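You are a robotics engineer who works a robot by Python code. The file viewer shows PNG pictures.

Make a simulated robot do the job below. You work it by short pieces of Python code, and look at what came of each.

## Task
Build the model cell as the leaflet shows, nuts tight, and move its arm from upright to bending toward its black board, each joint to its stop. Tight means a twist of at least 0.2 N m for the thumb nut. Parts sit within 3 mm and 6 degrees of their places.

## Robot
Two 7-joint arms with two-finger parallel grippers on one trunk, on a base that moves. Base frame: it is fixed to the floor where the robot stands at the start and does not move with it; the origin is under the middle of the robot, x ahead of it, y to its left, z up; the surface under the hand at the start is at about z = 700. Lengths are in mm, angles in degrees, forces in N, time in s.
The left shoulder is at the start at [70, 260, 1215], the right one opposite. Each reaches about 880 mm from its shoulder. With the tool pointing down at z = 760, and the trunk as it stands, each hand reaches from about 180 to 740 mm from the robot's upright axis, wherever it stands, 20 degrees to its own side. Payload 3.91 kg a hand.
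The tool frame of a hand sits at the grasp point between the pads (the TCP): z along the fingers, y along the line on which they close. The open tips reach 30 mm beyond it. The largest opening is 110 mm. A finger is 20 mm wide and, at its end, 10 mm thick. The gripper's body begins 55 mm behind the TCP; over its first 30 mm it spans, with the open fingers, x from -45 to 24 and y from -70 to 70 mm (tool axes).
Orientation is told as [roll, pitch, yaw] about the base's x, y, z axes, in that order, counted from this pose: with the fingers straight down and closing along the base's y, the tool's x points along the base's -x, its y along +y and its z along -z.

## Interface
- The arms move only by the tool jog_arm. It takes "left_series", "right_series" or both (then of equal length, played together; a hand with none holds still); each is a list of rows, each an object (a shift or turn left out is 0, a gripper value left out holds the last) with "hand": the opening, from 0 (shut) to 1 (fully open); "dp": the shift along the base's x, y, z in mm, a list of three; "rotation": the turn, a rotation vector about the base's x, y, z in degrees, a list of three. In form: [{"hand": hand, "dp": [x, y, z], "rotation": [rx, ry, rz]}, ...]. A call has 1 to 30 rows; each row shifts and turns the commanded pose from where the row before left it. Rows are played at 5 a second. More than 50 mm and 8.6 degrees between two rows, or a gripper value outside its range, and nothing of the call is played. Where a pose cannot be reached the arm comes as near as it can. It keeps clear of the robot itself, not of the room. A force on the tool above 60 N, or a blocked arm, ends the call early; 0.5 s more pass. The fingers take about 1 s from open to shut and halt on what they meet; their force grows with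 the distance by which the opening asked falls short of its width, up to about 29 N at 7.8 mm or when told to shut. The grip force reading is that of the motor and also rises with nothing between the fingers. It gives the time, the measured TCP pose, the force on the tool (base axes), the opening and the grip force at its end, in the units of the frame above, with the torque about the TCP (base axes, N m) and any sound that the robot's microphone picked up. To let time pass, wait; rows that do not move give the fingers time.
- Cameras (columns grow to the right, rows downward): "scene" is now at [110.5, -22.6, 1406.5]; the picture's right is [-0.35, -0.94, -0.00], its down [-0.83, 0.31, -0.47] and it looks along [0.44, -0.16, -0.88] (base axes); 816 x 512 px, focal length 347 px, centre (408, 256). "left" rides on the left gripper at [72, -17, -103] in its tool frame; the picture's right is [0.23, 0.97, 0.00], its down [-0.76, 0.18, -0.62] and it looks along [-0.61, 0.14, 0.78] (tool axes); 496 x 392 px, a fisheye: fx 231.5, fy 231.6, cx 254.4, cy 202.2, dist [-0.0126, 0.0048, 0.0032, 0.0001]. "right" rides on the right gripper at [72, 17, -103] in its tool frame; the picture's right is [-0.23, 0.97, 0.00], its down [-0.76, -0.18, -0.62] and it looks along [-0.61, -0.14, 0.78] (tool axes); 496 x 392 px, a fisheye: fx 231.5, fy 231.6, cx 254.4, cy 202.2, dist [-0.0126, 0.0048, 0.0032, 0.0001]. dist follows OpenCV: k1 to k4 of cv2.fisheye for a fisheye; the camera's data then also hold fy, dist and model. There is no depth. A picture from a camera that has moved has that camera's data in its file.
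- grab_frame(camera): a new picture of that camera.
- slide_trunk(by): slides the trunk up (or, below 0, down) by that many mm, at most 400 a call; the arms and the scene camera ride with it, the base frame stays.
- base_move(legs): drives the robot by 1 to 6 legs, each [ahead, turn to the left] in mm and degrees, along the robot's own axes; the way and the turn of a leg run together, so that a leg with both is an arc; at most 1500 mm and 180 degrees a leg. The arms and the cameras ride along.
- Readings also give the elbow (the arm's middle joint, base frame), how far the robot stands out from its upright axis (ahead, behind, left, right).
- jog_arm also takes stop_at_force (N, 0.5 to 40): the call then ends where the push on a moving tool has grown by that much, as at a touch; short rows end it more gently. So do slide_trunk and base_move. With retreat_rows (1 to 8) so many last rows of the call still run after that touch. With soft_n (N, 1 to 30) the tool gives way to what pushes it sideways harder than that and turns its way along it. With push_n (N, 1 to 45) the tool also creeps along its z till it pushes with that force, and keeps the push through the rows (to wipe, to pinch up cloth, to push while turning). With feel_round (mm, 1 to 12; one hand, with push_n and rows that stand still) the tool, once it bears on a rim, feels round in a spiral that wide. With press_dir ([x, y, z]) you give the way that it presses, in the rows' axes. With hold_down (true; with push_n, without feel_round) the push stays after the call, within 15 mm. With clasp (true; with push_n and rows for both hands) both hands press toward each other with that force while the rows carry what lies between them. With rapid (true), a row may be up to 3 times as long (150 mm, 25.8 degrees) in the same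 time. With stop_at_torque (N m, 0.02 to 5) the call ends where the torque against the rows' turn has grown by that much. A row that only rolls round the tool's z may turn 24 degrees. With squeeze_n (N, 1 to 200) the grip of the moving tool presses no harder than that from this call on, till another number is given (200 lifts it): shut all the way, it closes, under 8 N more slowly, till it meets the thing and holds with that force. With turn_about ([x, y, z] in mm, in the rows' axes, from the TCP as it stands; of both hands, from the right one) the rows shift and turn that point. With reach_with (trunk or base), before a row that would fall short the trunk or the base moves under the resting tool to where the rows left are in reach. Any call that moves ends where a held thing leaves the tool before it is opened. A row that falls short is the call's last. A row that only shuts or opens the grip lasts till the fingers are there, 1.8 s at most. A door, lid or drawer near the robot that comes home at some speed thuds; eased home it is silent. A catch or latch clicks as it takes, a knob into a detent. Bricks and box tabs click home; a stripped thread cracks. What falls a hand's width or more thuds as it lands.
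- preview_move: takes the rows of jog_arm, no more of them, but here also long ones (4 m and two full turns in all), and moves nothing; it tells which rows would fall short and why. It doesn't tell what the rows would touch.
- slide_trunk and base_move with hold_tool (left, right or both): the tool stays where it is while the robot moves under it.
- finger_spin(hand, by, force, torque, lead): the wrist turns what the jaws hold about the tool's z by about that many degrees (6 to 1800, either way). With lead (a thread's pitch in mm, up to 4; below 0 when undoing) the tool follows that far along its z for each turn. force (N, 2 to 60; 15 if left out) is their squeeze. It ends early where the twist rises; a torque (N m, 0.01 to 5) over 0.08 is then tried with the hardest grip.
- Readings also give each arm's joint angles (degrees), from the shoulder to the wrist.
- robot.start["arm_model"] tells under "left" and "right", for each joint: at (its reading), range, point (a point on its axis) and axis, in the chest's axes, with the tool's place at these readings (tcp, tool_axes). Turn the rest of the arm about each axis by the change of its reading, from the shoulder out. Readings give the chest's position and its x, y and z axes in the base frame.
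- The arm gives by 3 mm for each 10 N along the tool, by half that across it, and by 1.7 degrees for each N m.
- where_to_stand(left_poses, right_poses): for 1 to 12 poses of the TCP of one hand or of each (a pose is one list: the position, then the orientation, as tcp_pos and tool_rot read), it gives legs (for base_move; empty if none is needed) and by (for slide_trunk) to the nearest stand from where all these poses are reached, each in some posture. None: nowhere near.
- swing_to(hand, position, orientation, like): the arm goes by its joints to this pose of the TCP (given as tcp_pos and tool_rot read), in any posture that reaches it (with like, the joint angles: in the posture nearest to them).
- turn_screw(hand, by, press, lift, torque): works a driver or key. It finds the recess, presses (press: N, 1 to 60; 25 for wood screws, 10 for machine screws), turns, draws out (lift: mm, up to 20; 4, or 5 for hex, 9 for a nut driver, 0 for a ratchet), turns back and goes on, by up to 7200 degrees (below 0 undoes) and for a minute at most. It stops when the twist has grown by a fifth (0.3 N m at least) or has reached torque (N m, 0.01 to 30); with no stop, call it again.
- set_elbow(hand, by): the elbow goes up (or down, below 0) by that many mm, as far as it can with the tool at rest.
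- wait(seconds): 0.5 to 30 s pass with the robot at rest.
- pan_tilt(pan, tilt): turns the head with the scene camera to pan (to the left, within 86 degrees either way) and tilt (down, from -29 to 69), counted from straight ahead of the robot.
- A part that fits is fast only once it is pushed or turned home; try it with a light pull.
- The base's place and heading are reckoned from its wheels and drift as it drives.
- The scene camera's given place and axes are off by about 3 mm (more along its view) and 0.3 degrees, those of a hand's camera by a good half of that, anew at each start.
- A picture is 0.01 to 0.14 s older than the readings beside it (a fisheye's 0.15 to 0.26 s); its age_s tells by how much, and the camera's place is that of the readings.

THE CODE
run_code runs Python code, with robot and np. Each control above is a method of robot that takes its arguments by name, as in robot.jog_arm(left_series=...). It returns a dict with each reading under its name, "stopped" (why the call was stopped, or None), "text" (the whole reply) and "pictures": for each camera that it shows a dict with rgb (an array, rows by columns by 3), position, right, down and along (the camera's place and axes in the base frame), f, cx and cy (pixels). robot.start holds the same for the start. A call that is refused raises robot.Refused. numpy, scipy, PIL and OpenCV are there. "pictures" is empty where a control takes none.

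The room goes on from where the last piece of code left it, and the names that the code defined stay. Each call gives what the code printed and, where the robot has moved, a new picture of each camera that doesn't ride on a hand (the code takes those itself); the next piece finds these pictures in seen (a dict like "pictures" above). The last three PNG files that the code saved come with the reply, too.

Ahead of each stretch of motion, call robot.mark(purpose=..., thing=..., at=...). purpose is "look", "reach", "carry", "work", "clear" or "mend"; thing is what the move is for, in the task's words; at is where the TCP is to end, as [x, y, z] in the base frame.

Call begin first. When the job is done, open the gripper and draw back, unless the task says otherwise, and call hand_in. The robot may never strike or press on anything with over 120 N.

Request:
begin()

```text
The code runs in /workdir/runs/start0.
time: 0.0
left_tcp_pos: [527.2, -11.4, 1046.6]
left_tool_rot: [-0.1, -0.1, 0.1]
left_force: [0.2, -1.1, 0.2]
left_ft_torque: [0.01, 0.0, -0.02]
left_grip_width: 109.8
left_grasp_force: 0.1
left_joint angles: [124.5, -8.7, -128.7, 86.6, -47.1, 36.3, -172.5]
left_elbow: [387.1, 177.0, 1410.2]
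right_tcp_pos: [351.9, -461.5, 1073.2]
right_tool_rot: [0.0, -0.1, 0.0]
right_force: [-0.7, -0.1, -0.4]
right_ft_torque: [-0.02, 0.01, -0.03]
right_grip_width: 109.8
right_grasp_force: 0.1
right_joint angles: [-15.0, 121.2, 15.6, 130.3, -68.3, 21.3, 142.9]
right_elbow: [151.2, -577.4, 1400.9]
trunk travel left (down, up): [-725.0, 215.0]
robot x, y, heading: [1.5, -3.0, -0.0]
stands out: [575.0, 284.0, 325.0, 664.0]
chest position: [-1.0, -0.7, 1215.3]
chest axes: [[1.0, 0.0, -0.0001], [0.0, 1.0, 0.0002], [0.0001, -0.0002, 1.0]]
head pan, tilt: [-20.3, 62.1]
at 0 s; pictures: scene
```

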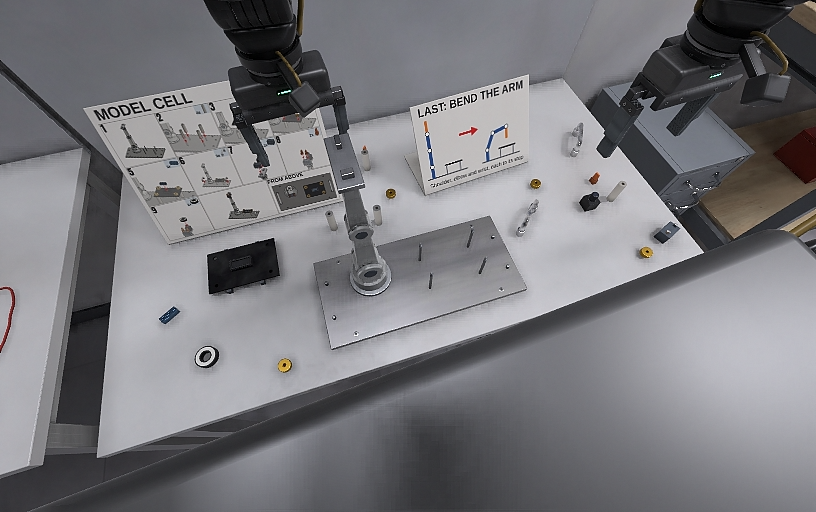

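```python
from PIL import Image
import numpy as np, cv2
print(robot.start.keys())
print(robot.start['arm_model'])
def save(img,name,scale=1,crop=None):
    im=Image.fromarray(img)
    if crop: im=im.crop(crop)
    if scale!=1: im=im.resize((int(im.width*scale),int(im.height*scale)),Image.LANCZOS)
    im.save(name)
P={}
for c in ['scene','left','right']:
    r=robot.grab_frame(camera=c)
    P[c]=r['pictures'][c]
    print({k:v for k,v in P[c].items() if k!='rgb'})
save(P['scene']['rgb'],'a.png',4,(70,60,360,260))
save(P['left']['rgb'],'b.png',2.5)
save(P['right']['rgb'],'c.png',2.5)
```

```text
dict_keys(['stopped', 'text', 'time', 'left_tcp_pos', 'left_tool_rot', 'left_force', 'left_ft_torque', 'left_grip_width', 'left_grasp_force', 'left_joint angles', 'left_elbow', 'right_tcp_pos', 'right_tool_rot', 'right_force', 'right_ft_torque', 'right_grip_width', 'right_grasp_force', 'right_joint angles', 'right_elbow', 'trunk travel left (down, up)', 'robot x, y, heading', 'stands out', 'chest position', 'chest axes', 'head pan, tilt', 'pictures', 'arm_model'])
{'left': {'at': [124.46, -8.71, -128.72, 86.62, -47.07, 36.35, -172.46], 'range': [[-66.0, 170.0], [-23.0, 147.0], [-147.0, 147.0], [2.0, 144.0], [-84.0, 84.0], [-115.0, 115.0], [-172.0, 172.0]], 'point': [[69.8, 188.1, 0.0], [69.8, 260.4, 0.0], [162.3, 243.3, 63.5], [386.2, 179.3, 193.6], [481.5, -4.7, 84.8], [527.1, -10.8, 22.3], [527.1, -10.8, -32.7]], 'axis': [[0.0, -1.0, 0.0002], [-0.5659, 0.0002, 0.8245], [-0.815, 0.1512, -0.5594], [0.5196, 0.6182, -0.5898], [-0.7984, 0.1055, -0.5928], [0.1311, 0.9914, -0.0002], [-0.0002, 0.0003, 1.0]], 'slides': [False, False, False, False, False, False, False], 'tcp': [527.1, -10.8, -167.7], 'tool_axes': [[-1.0, -0.0001, -0.0002], [-0.0001, 1.0, -0.0003], [0.0002, -0.0003, -1.0]]},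 'right': {'at': [-15.0, 121.22, 15.56, 130.31, -68.26, 21.33, 142.9], 'range': [[-66.0, 170.0], [-23.0, 147.0], [-147.0, 147.0], [2.0, 144.0], [-84.0, 84.0], [-115.0, 115.0], [-172.0, 172.0]], 'point': [[69.8, -187.5, 0.1], [69.8, -259.9, 0.1], [85.0, -356.9, 57.0], [151.3, -579.1, 188.8], [329.3, -443.5, 120.0], [351.8, -460.6, 47.8], [351.8, -460.6, -7.2]], 'axis': [[0.0, -1.0, 0.0002], [-0.966, 0.0001, 0.2587], [0.1341, -0.8551, 0.5009], [-0.046, 0.4995, 0.8651], [0.7427, -0.562, 0.3641], [0.6035, 0.7974, -0.0001], [0.0002, -0.0003, -1.0]], 'slides': [False, False, False, False, False, False, False], 'tcp': [351.9, -460.6, -142.2], 'tool_axes': [[-1.0, 0.0002, -0.0002], [0.0002, 1.0, -0.0003], [0.0002, -0.0003, -1.0]]}}
{'position': array([ 110.5,  -22.6, 1406.5]), 'right': array([-3.473e-01, -9.377e-01, -2.000e-04]), 'down': array([-0.8288,  0.3071, -0.4678]), 'along': array([ 0.4388, -0.1623, -0.8838]), 'f': 346.9, 'cx': 408.0, 'cy': 256.0, 'age_s': 0.034}
{'position': array([ 455.9,  -28. , 1151. ]), 'right': array([-2.277e-01,  9.737e-01, -3.000e-04]), 'down': array([0.7619, 0.1783, 0.6228]), 'along': array([ 0.6064,  0.1415, -0.7825]), 'f': 231.5, 'cx': 254.4, 'cy': 202.2, 'fy': 231.6, 'dist': array([-0.0126,  0.0048,  0.0032,  0.0001]), 'model': 'fisheye', 'age_s': 0.228}
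{'position': array([ 279.1, -445.2, 1174.5]), 'right': array([0.2269, 0.9739, 0.001 ]), 'down': array([ 0.7613, -0.1781,  0.6235]), 'along': array([ 0.6074, -0.1408, -0.7818]), 'f': 231.5, 'cx': 254.4, 'cy': 202.2, 'fy': 231.6, 'dist': array([-0.0126,  0.0048,  0.0032,  0.0001]), 'model': 'fisheye', 'age_s': 0.202}
at 0 s; pictures: a.png, b.png, c.png
```

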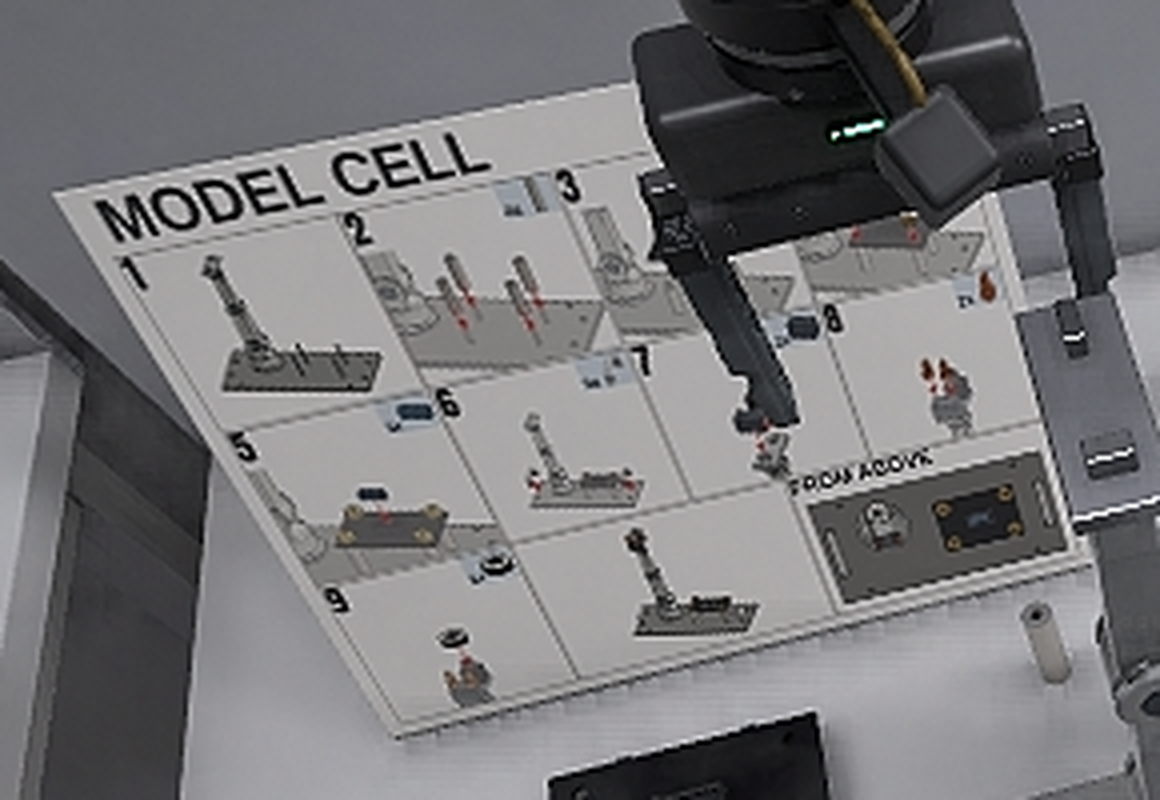

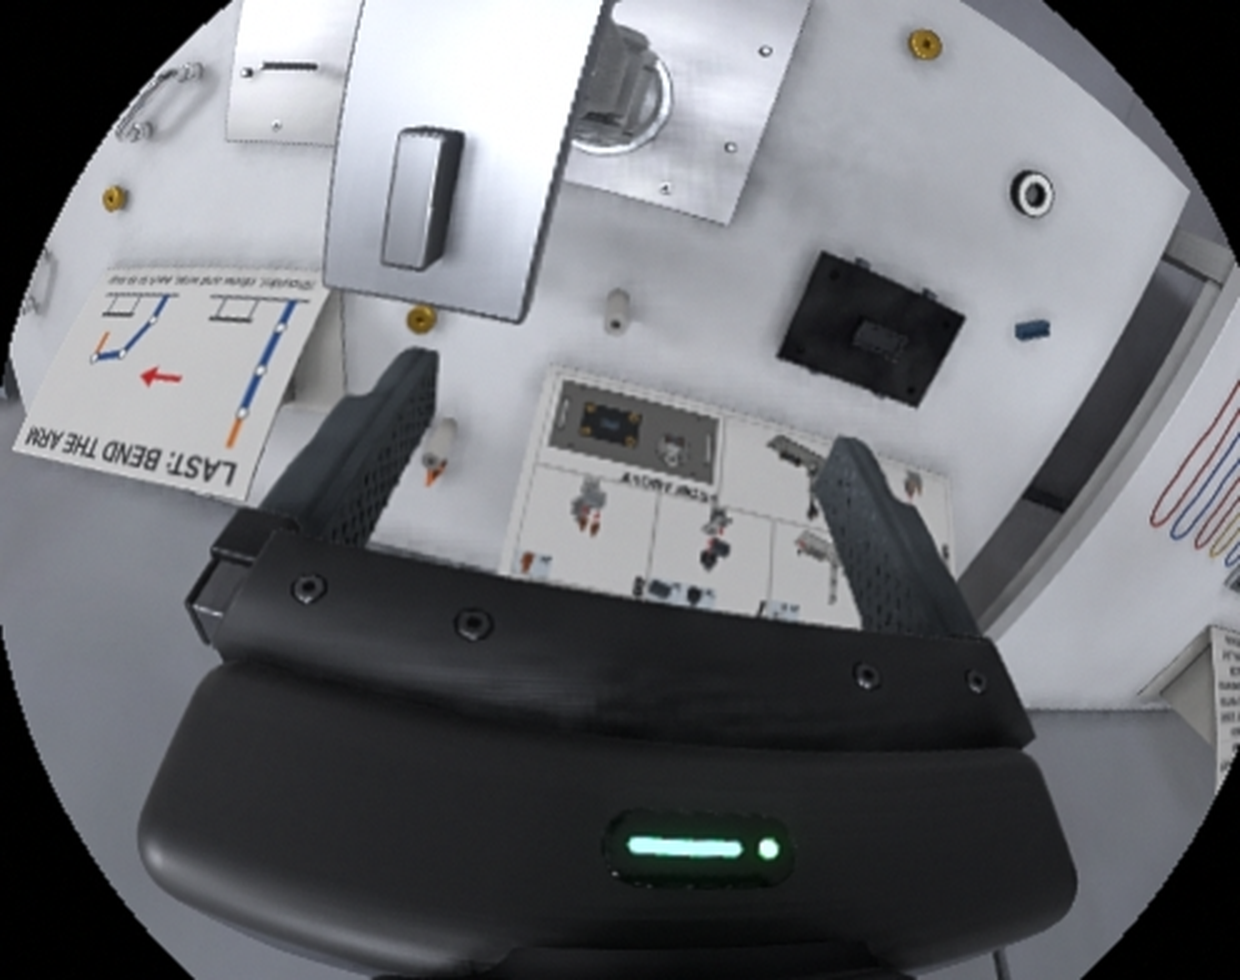

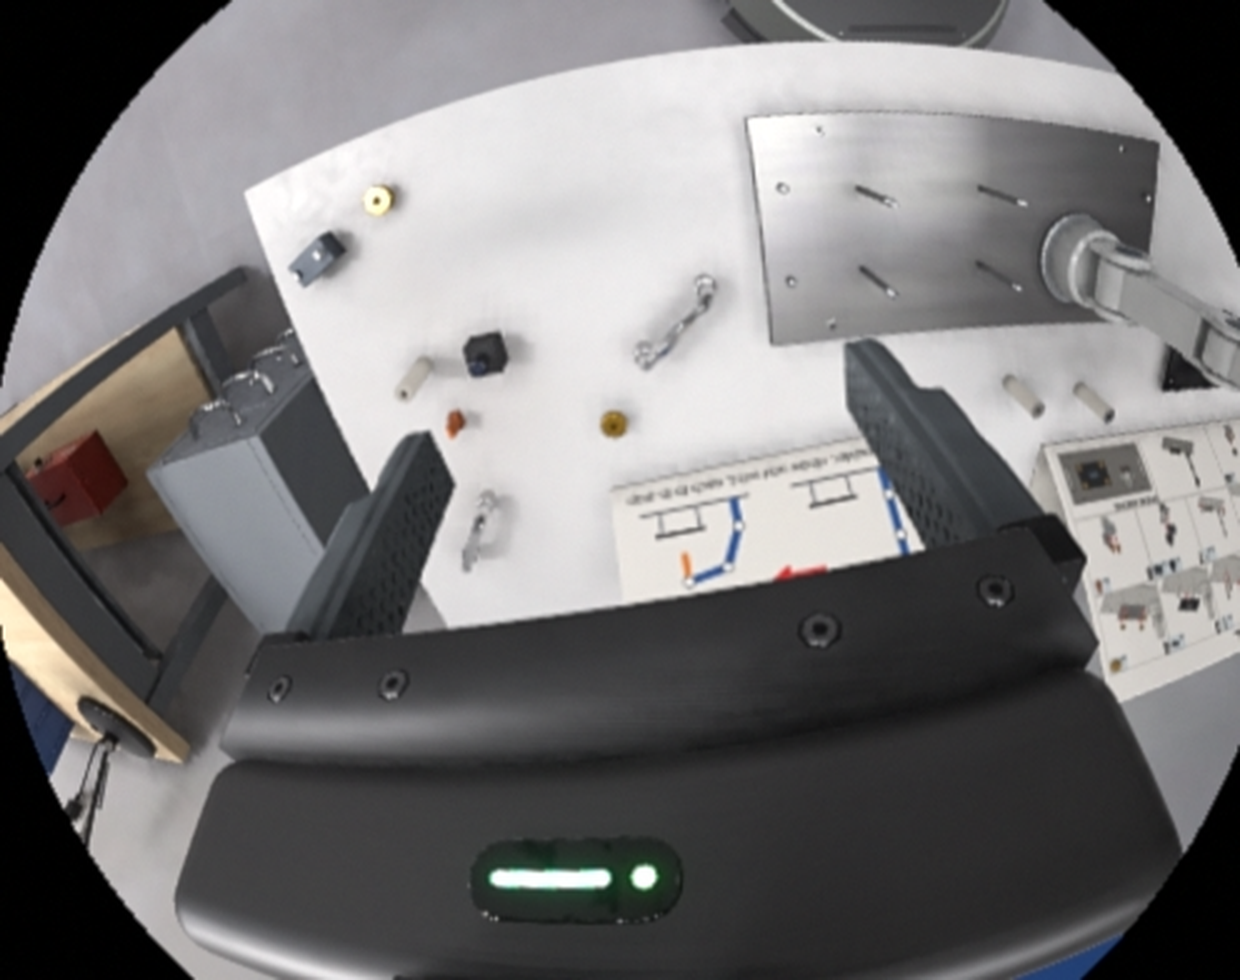

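```python
from scipy.spatial.transform import Rotation as Rot
from scipy.optimize import least_squares
np.set_printoptions(precision=2,suppress=True,linewidth=150)
def ray(p,u,v):
    if 'dist' in p:
        x=(u-p['cx'])/p['f']; y=(v-p['cy'])/p['fy']
        td=np.hypot(x,y); k=p['dist']; t=td
        for i in range(20):
            t=td/(1+k[0]*t**2+k[1]*t**4+k[2]*t**6+k[3]*t**8)
        s=np.sin(t)/td if td>1e-9 else 1
        d=np.array([x*s,y*s,np.cos(t)])
    else:
        d=np.array([(u-p['cx'])/p['f'],(v-p['cy'])/p['f'],1.])
    w=d[0]*p['right']+d[1]*p['down']+d[2]*p['along']
    return w/np.linalg.norm(w)
def proj(p,X):
    X=np.asarray(X,float)
    d=X-p['position']
    x=d@p['right'];y=d@p['down'];z=d@p['along']
    if 'dist' in p:
        r=np.hypot(x,y); t=np.arctan2(r,z);k=p['dist']
        td=t*(1+k[0]*t**2+k[1]*t**4+k[2]*t**6+k[3]*t**8)
        s=td/np.maximum(r,1e-9)
        return np.stack([p['cx']+p['f']*x*s,p['cy']+p['fy']*y*s],-1)
    return np.stack([p['cx']+p['f']*x/z,p['cy']+p['f']*y/z],-1)
def onz(p,u,v,z):
    d=ray(p,u,v); return p['position']+d*(z-p['position'][2])/d[2]
def tri(*obs):
    A=np.zeros((3,3));b=np.zeros(3)
    for p,u,v in obs:
        d=ray(p,u,v);M=np.eye(3)-np.outer(d,d);A+=M;b+=M@p['position']
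    X=np.linalg.solve(A,b)
    return X,[round(float(np.linalg.norm(proj(p,X)-[u,v])),2) for p,u,v in obs]
def warp(p,O,ex,ey,w,h,s):
    # picture of the plane O+ex*i/s+ey*j/s
    I,J=np.meshgrid(np.arange(int(w*s))/s,np.arange(int(h*s))/s)
    X=np.asarray(O,float)+I[...,None]*np.asarray(ex,float)+J[...,None]*np.asarray(ey,float)
    uv=proj(p,X).astype(np.float32)
    return cv2.remap(p['rgb'],uv[...,0],uv[...,1],cv2.INTER_CUBIC)
from PIL import ImageDraw
def zoom(p,crop,s,name,pts=None,grid=10,gamma=1):
    img=p['rgb']
    if gamma!=1: img=(255*(img/255.)**gamma).astype(np.uint8)
    x0,y0,x1,y1=crop
    im=Image.fromarray(img).crop(crop).resize((int((x1-x0)*s),int((y1-y0)*s)),Image.BICUBIC)
    d=ImageDraw.Draw(im)
    if grid:
        for x in range(int(np.ceil(x0/grid))*grid,x1,grid):
            X=(x-x0+.5)*s; d.line([(X,0),(X,6)],fill=(255,0,0)); d.text((X+1,6),str(x),fill=(255,0,0))
        for y in range(int(np.ceil(y0/grid))*grid,y1,grid):
            Y=(y-y0+.5)*s; d.line([(0,Y),(6,Y)],fill=(255,0,0)); d.text((7,Y-5),str(y),fill=(255,0,0))
    if pts is not None:
        for q in pts:
            u,v=proj(p,q); X=(u-x0+.5)*s;Y=(v-y0+.5)*s
            d.line([(X-4,Y),(X+4,Y)],fill=(0,255,0));d.line([(X,Y-4),(X,Y+4)],fill=(0,255,0))
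    if name: im.save(name)
    return im
# average several frames for less grain
def avg(cam,n=6):
    fr=[robot.grab_frame(camera=cam)['pictures'][cam] for i in range(n)]
    p=dict(fr[-1]); p['rgb']=np.mean([f['rgb'].astype(float) for f in fr],0).round().astype(np.uint8); return p
P0={c:avg(c) for c in ['scene','left','right']}
zoom(P0['scene'],(490,100,710,280),6,'a.png')
zoom(P0['scene'],(290,120,540,360),5,'b.png')
zoom(P0['scene'],(140,220,320,390),6,'c.png',gamma=0.6)
```

```text
at 0 s; pictures: a.png, b.png, c.png
```

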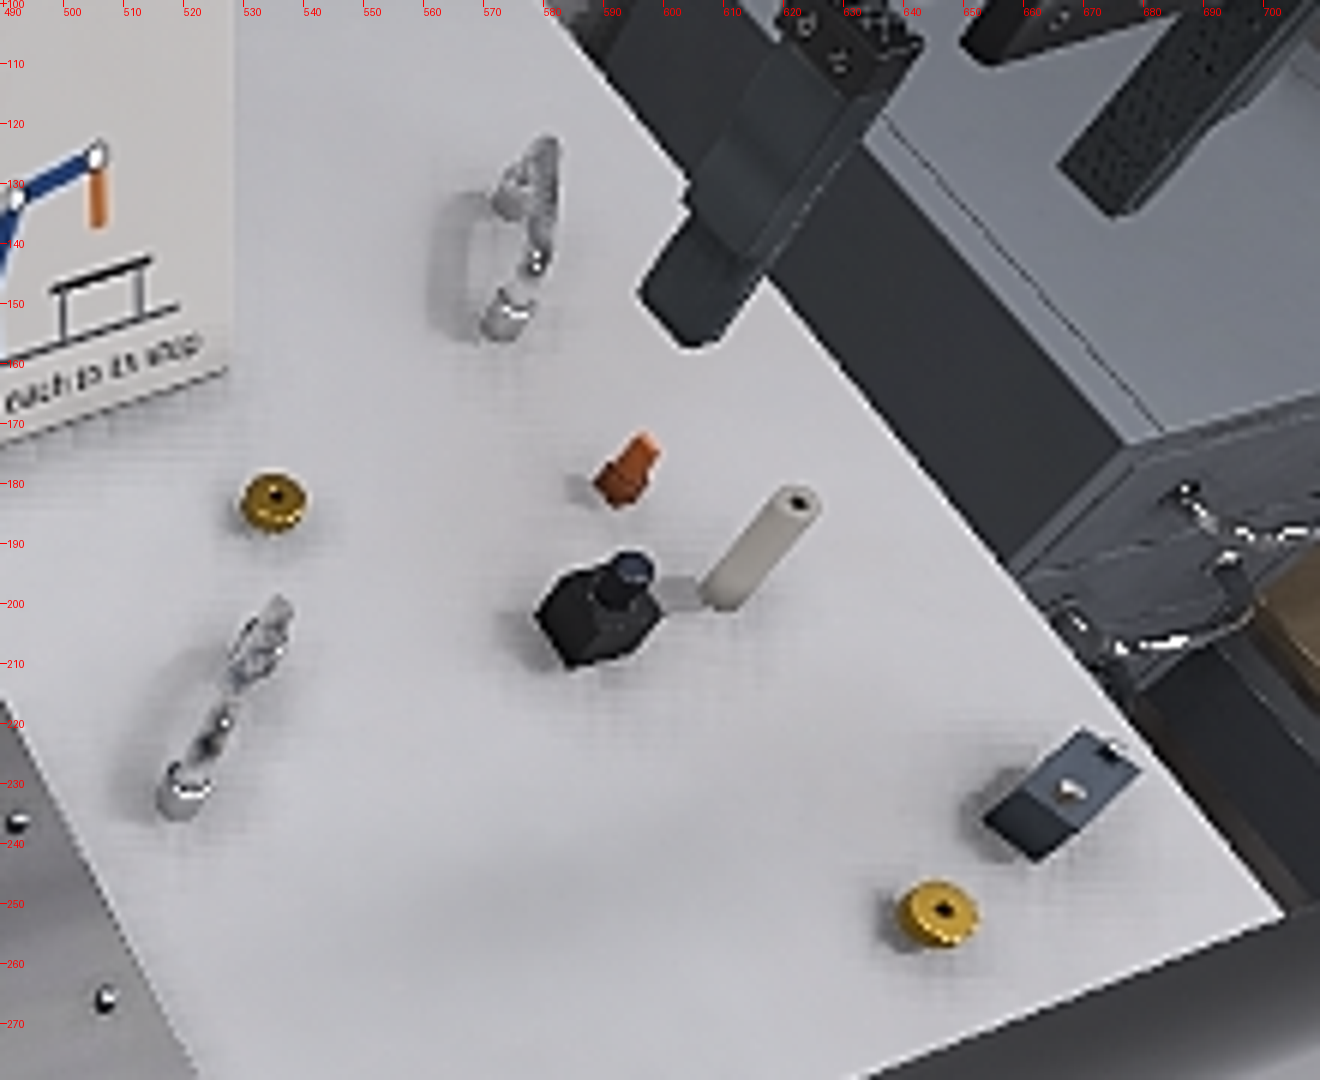

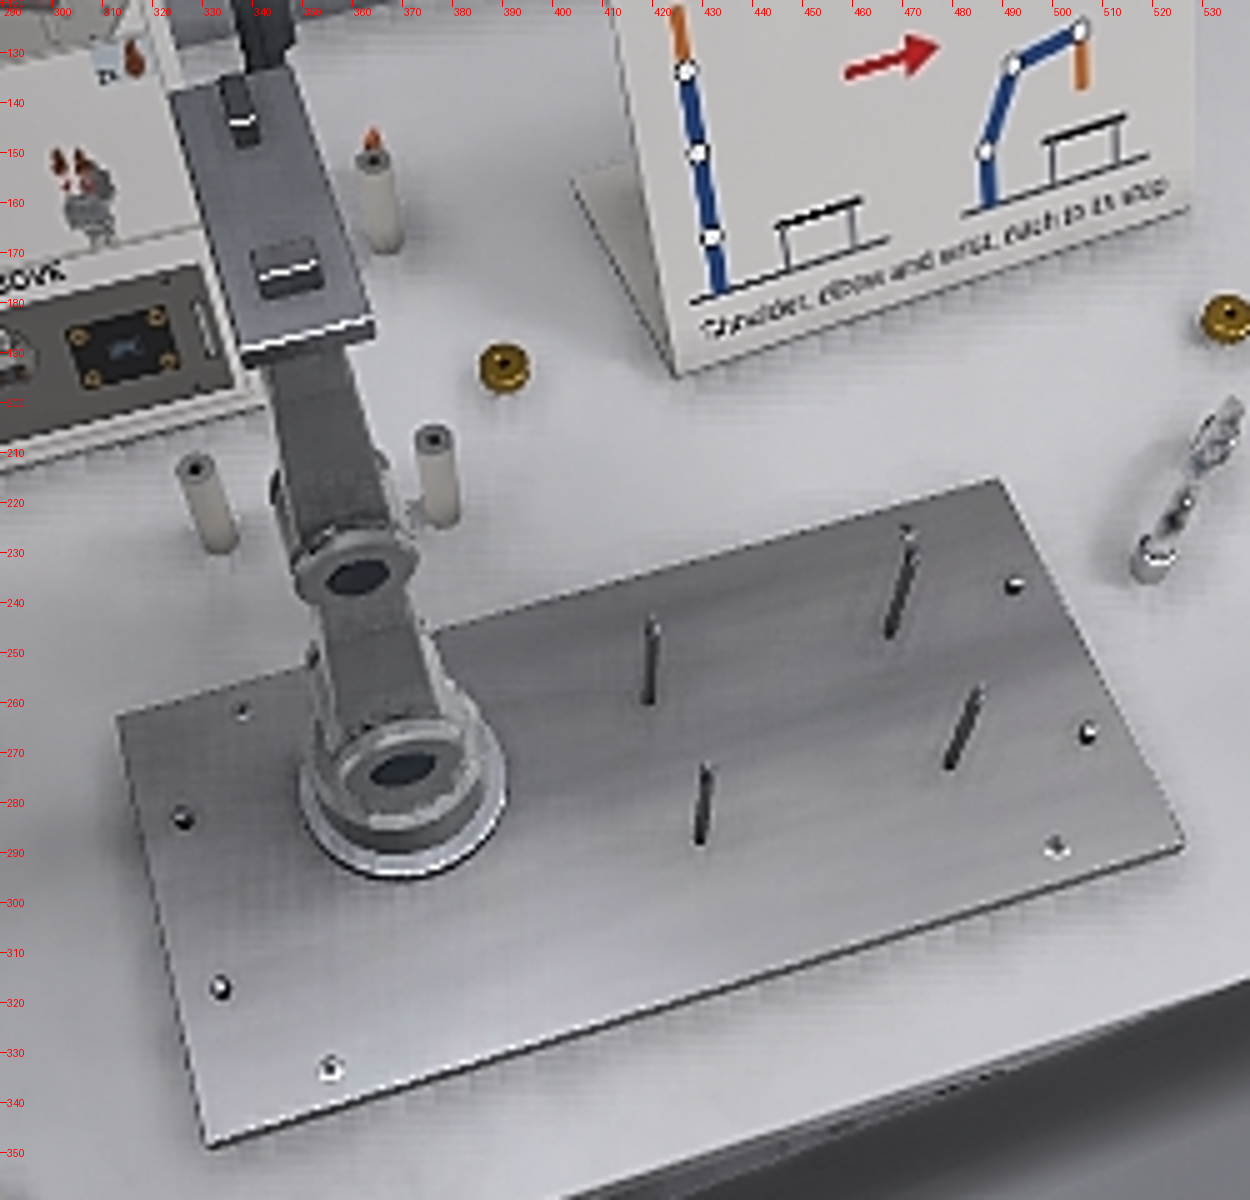

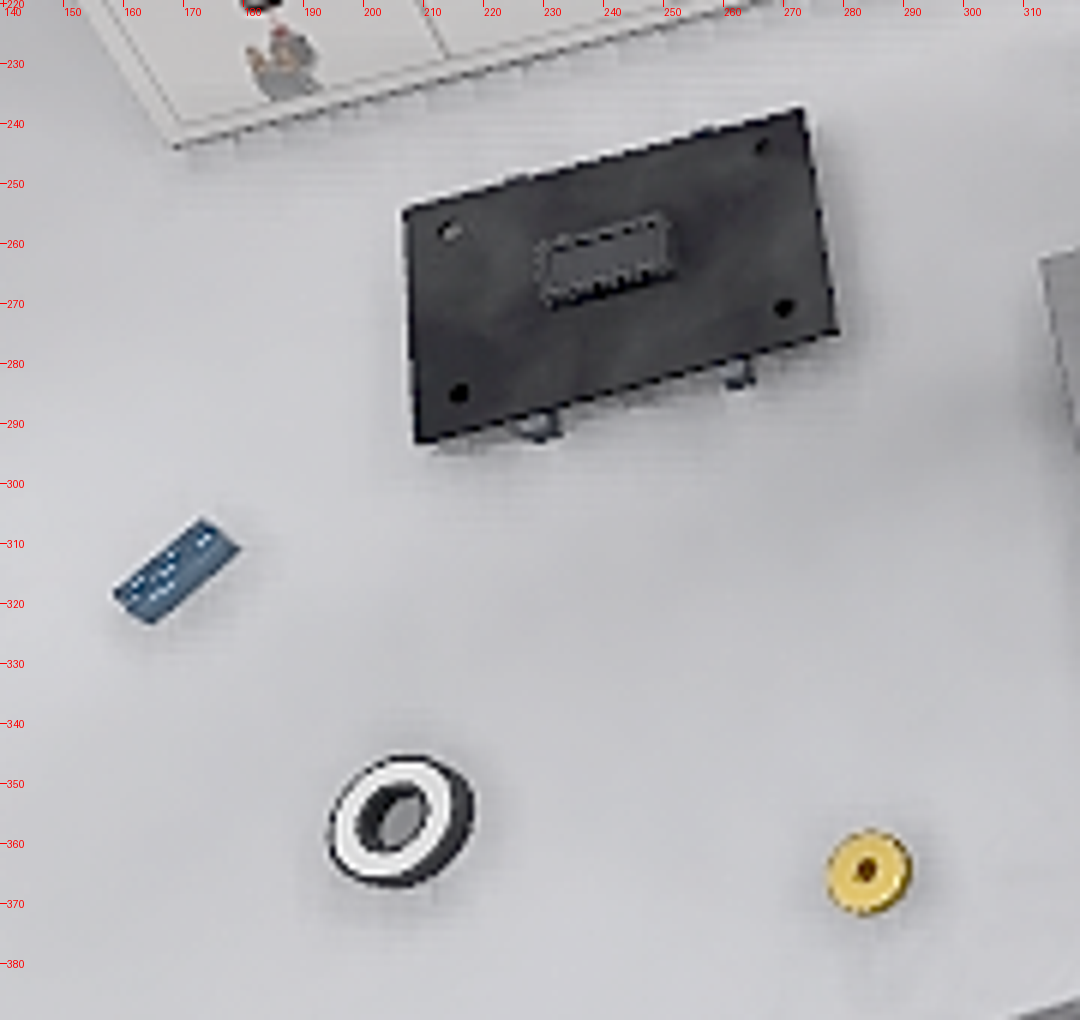

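```python
zoom(P0['right'],(90,50,310,240),6,'a.png')
zoom(P0['right'],(280,30,496,290),5,'b.png')
zoom(P0['left'],(100,0,440,260),4,'c.png')
```

```text
at 0 s; pictures: a.png, b.png, c.png
```

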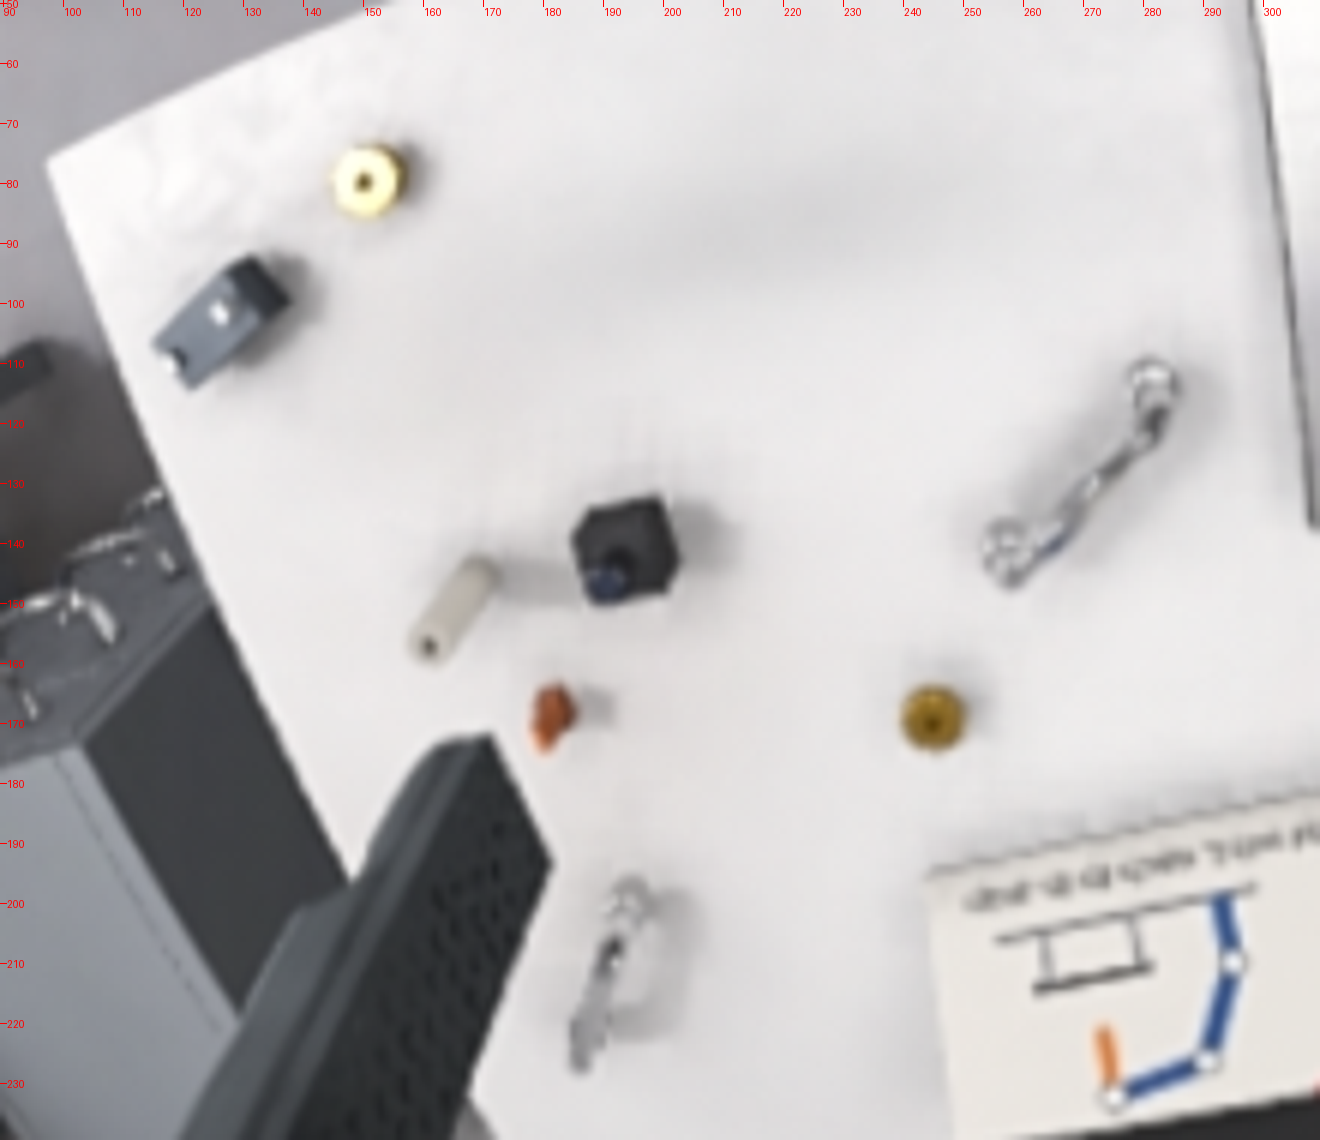

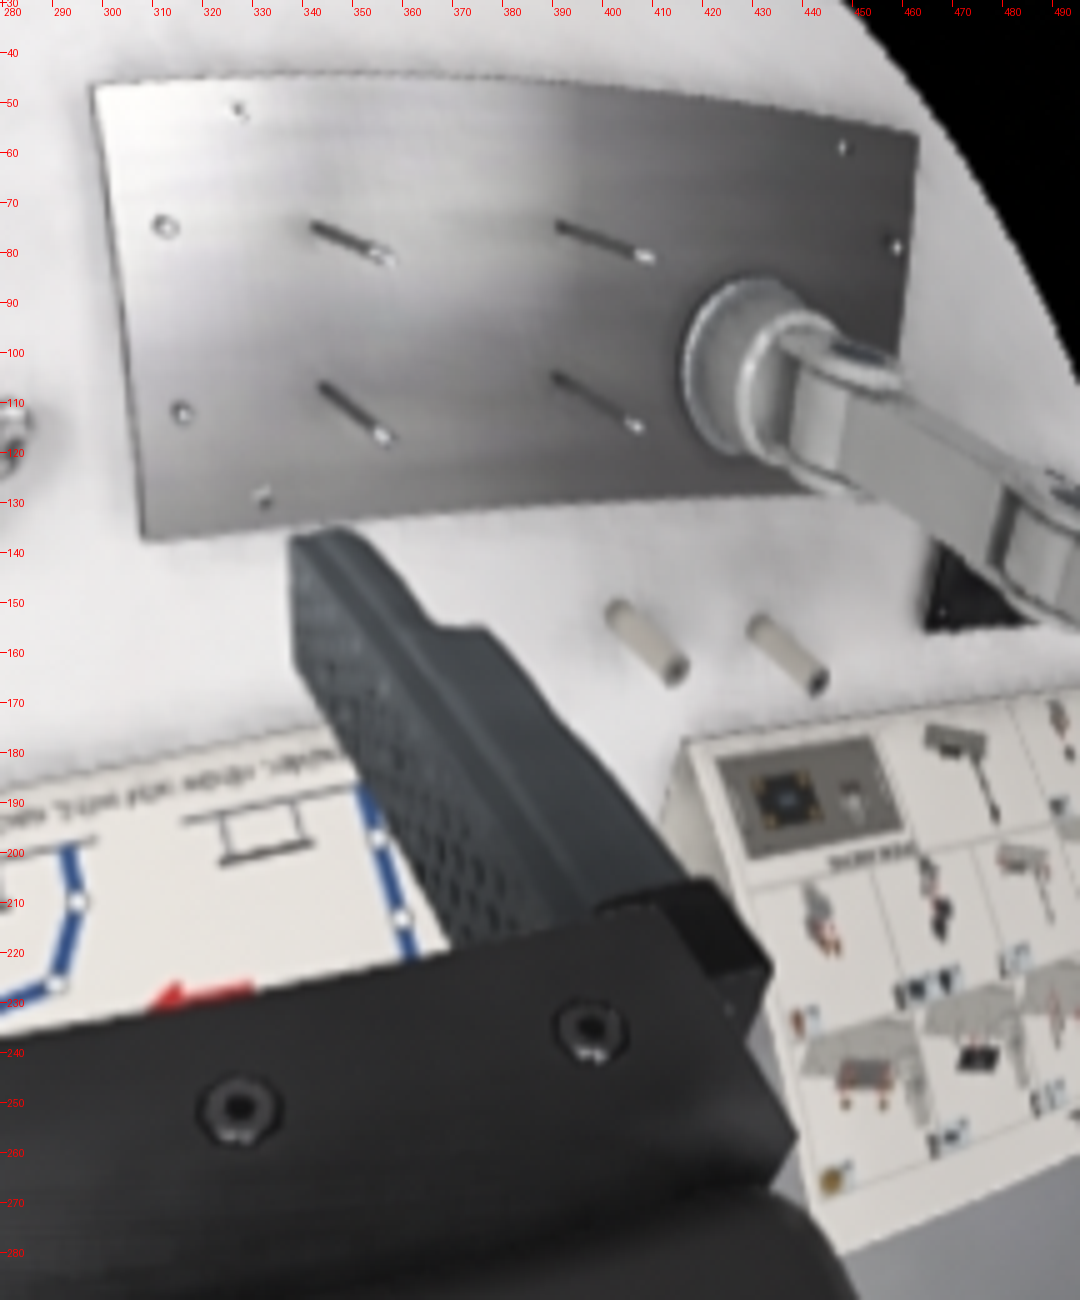

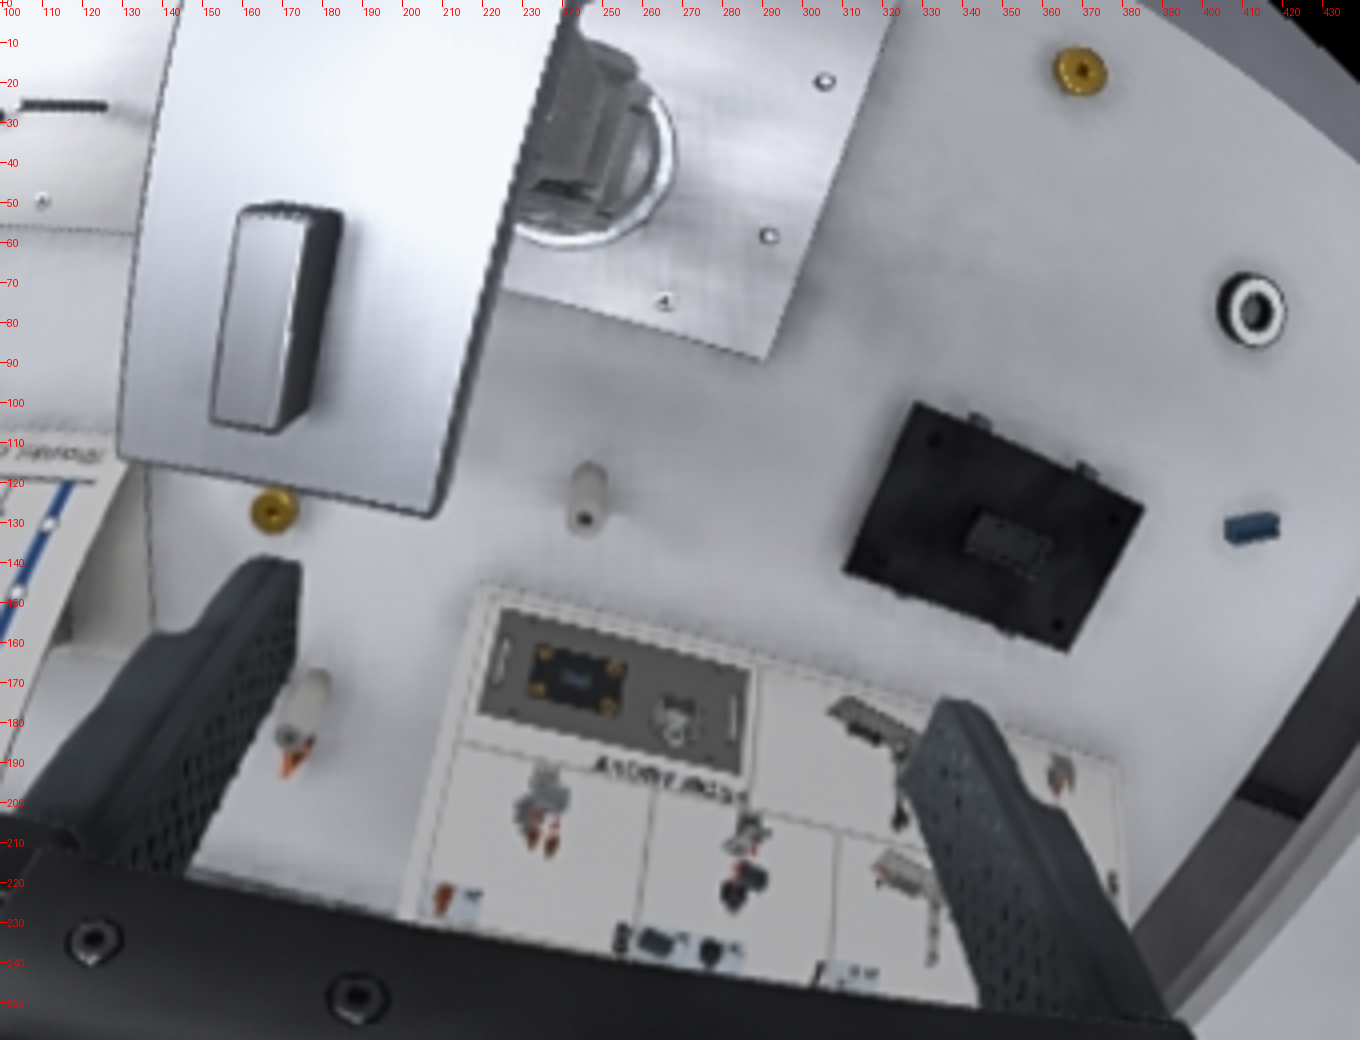

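```python
S,L,R=P0['scene'],P0['left'],P0['right']
T={
'topFL':[(S,323.5,137.5),(L,207.5,128)],
'topFR':[(S,347.5,132),(L,128.5,113)],
'plateFL':[(S,312.5,262.5),(L,290,89)],
'plateFR':[(S,489,215),(R,308,137.5)],
'plateNR':[(S,526,288),(R,297.7,47)],
'plateNL':[(S,330.5,348),(R,463,56.5)],
'stud_NR_b':[(S,479,273),(R,342,74.8)],
'stud_FR_b':[(S,467,246.5),(R,343.8,106.6)],
'stud_NL_b':[(S,429.3,287.5),(R,391,74.7)],
'stud_FL_b':[(S,418.8,259.8),(R,390.4,104.8)],
'stud_NR_t':[(S,485.3,256),(R,357,81)],
'stud_FR_t':[(S,471.3,226),(R,357,117)],
'stud_NL_t':[(S,430.6,271.5),(R,409,80.8)],
'stud_FL_t':[(S,420.2,243),(R,407,114.8)],
'pinRN':[(S,506.8,265.8),(R,312.5,74.6)],
'pinRF':[(S,492,236.3),(R,315.8,111.8)],
'pinLN':[(S,333.7,316.8),(R,458.8,78.7),(L,305.3,19.7)],
'pinLF':[(S,326,283),(L,291.4,58.3)],
'sp1':[(S,328.6,212.8),(L,245.5,129),(R,443,165.3)],
'sp2':[(S,376.3,207),(R,414.5,163.6)],
'sp3':[(S,364.2,151.2),(L,172,183.5)],
'sp4':[(S,622.3,183.2),(R,161,157)],
'nut1':[(S,283.8,364.2),(L,370,17.3)],
'nut2':[(S,390.2,192),(L,167.3,127.3)],
'nut3':[(S,535.2,182.1),(R,244.8,169.8)],
'nut4':[(S,646.8,251),(R,150,79.7)],
'ring':[(S,204.8,356.2),(L,413.4,77.3)],
'lens':[(S,595,194.5),(R,190.2,146.3)],
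'gb_pin1':[(S,667.5,231),(R,126,101.5)],
'gb_pin2':[(S,675,223.7),(R,117.6,109.8)],
'fing1tip':[(S,597.5,172.6),(R,180,174)],
'fing2tip':[(S,364,145.5),(L,171.5,193)],
'bFL':[(S,206.5,254.3),(L,366.3,162.3)],
'bFR':[(S,273.3,237.3),(L,310,142)],
'bNL':[(S,208.5,293),(L,385.3,126.3)],
'bNR':[(S,279,274.5),(L,328.3,99.6)],
'leafBL':[(S,168.3,244),(L,378.5,190)],
'leafBR':[(L,219,145.5),(R,416.5,177.3)],
'leafTR':[(R,447,280.5),(S,312.5,68)],
'chip':[(S,168,313.5),(L,412.5,131.5)],
}
for k,o in T.items(): print(k,*tri(*o))
```

```text
topFL [ 490.49  -39.91 1065.16] [0.71, 2.48]
topFR [ 488.52  -73.89 1065.69] [0.28, 0.95]
plateFL [519.1   56.86 703.39] [0.27, 0.29]
plateFR [ 492.42 -373.73  709.52] [0.47, 0.55]
plateNR [ 294.53 -364.08  707.65] [0.01, 0.03]
plateNL [315.19  66.21 710.38] [0.07, 0.05]
stud_NR_b [ 362.01 -283.4   709.26] [0.03, 0.01]
stud_FR_b [ 431.91 -286.56  710.22] [0.08, 0.11]
stud_NL_b [ 367.8  -166.87  710.37] [0.08, 0.07]
stud_FL_b [ 438.26 -169.93  710.44] [0.08, 0.09]
stud_NR_t [ 362.76 -283.04  786.73] [0.52, 0.62]
stud_FR_t [ 433.94 -286.78  787.32] [2.01, 2.32]
stud_NL_t [ 369.14 -167.41  782.9 ] [1.25, 1.32]
stud_FL_t [ 438.1  -171.36  783.4 ] [0.65, 0.69]
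pinRN [ 353.85 -346.54  715.84] [0.1, 0.14]
pinRF [ 433.74 -350.66  715.18] [0.26, 0.32]
pinLN [375.62  45.15 714.49] [1.02, 1.14, 1.99]
pinLF [459.26  41.62 703.59] [0.29, 0.36]
sp1 [598.74 -10.46 757.67] [0.48, 1.59, 1.18]
sp2 [ 574.12 -117.41  760.02] [0.31, 0.31]
sp3 [ 756.59 -142.36  751.32] [0.36, 0.43]
sp4 [ 436.09 -681.72  763.95] [0.04, 0.03]
nut1 [319.73 163.2  700.85] [0.7, 0.72]
nut2 [ 649.12 -173.16  701.39] [0.19, 0.23]
nut3 [ 541.2  -528.32  712.21] [0.41, 0.5]
nut4 [ 277.71 -662.33  715.23] [0.3, 0.23]
ring [391.45 309.48 697.72] [0.64, 0.58]
lens [ 438.35 -617.78  746.43] [0.18, 0.25]
gb_pin1 [ 299.81 -724.69  732.58] [0.1, 0.05]
gb_pin2 [ 308.55 -750.1   736.7 ] [0.06, 0.08]
fing1tip [ 498.44 -669.79  739.4 ] [0.13, 0.09]
fing2tip [ 816.42 -155.1   710.83] [0.48, 0.53]
bFL [623.72 280.89 705.62] [0.34, 0.33]
bFR [615.61 129.23 705.78] [0.31, 0.35]
bNL [525.66 286.92 703.07] [0.43, 0.42]
bNR [516.3  135.31 703.36] [0.49, 0.56]
leafBL [692.52 368.32 694.08] [0.45, 0.38]
leafBR [667.8  -54.01 701.32] [1.61, 1.15]
leafTR [782.63 -71.04 976.91] [0.37, 0.57]
chip [509.73 373.42 698.16] [0.02, 0.06]
at 0 s; pictures: none, as the robot has not moved
```

```python
D0=np.diag([-1.,1,-1])
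def RM(rpy): return Rot.from_euler('xyz',rpy,degrees=True).as_matrix()@D0
def RPY(M): return Rot.from_matrix(M@D0).as_euler('xyz',degrees=True)
st=dict(robot.start)
def upd(r):
    global st
    for k,v in r.items():
        if k!='pictures': st[k]=v
    return r
def pose(h): return np.array(st[h+'_tcp_pos'],float),RM(st[h+'_tool_rot'])
AM=robot.start['arm_model']
def fk(h,q,chest=None,axes=None):
    m=AM[h]; M=np.eye(3); t=np.zeros(3); pts=[]
    for i in range(7):
        p=np.array(m['point'][i]);a=np.array(m['axis'][i]);a=a/np.linalg.norm(a)
        pts.append(M@p+t)
        Ri=Rot.from_rotvec(a*np.radians(q[i]-m['at'][i])).as_matrix()
        t=t+M@(p-Ri@p); M=M@Ri
    pts.append(M@np.array(m['tcp'])+t)
    Rt=M@np.array(m['tool_axes']).T
    c=np.array(st['chest position']) if chest is None else np.array(chest)
    A=(np.array(st['chest axes']) if axes is None else np.array(axes)).T
    return np.array(pts)@A.T+c, A@Rt
for h in ['left','right']:
    print(fk(h,st[h+'_joint angles']))
for uv in [(323.5,137.5),(347.5,132),(338,189),(364,183)]: print('top',onz(S,*uv,1066))
for uv in [(98,457),(703,252),(564,79),(124,180)]: print('table',onz(S,*uv,700))
p,M=pose('left')
tgt=np.array([665,120,930.]);Mt=RM([0,-45,0])
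r=robot.preview_move(left_series=[{'dp':[20,100,40]},{'dp':list(tgt-p-[20,100,40]),'rotation':list(Rot.from_matrix(Mt@M.T).as_rotvec(degrees=True))}])
print(r)
```

```text
(array([[  68.8 ,  187.4 , 1215.33],
       [  68.8 ,  259.7 , 1215.35],
       [ 161.26,  242.61, 1278.9 ],
       [ 385.09,  178.62, 1409.13],
       [ 480.5 ,   -5.41, 1300.47],
       [ 526.16,  -11.48, 1238.01],
       [ 526.25,  -11.48, 1183.01],
       [ 526.47,  -11.49, 1048.01]]), array([[-1.,  0.,  0.],
       [ 0.,  1., -0.],
       [-0., -0., -1.]]))
(array([[  68.8 , -188.2 , 1215.36],
       [  68.8 , -260.6 , 1215.34],
       [  84.  , -357.63, 1272.19],
       [ 150.29, -579.9 , 1403.88],
       [ 328.31, -444.23, 1335.27],
       [ 350.83, -461.33, 1263.07],
       [ 350.86, -461.34, 1208.07],
       [ 351.04, -461.37, 1073.07]]), array([[-1.,  0.,  0.],
       [ 0.,  1., -0.],
       [-0., -0., -1.]]))
top [ 489.83  -40.85 1066.  ]
top [ 488.58  -74.18 1066.  ]
top [ 397.59  -36.5  1066.  ]
top [ 395.47  -69.42 1066.  ]
table [275.05 499.68 700.  ]
table [ 233.55 -797.19  700.  ]
table [ 883.03 -833.64  700.  ]
table [928.75 464.07 700.  ]
{'stopped': None, 'text': 'left hand would fall short: row 2 (row 2: joint 3, 7 at its end (1 is at the shoulder); short by 79.0 mm and 17.0 degrees; another posture of the arm reaches the last pose; with reach_with the robot looks for a place from which the rows are in reach)', 'left hand would fall short': 'row 2 (row 2: joint 3, 7 at its end (1 is at the shoulder); short by 79.0 mm and 17.0 degrees; another posture of the arm reaches the last pose; with reach_with the robot looks for a place from which the rows are in reach)', 'pictures': {}}
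at 0 s; pictures: scene
```

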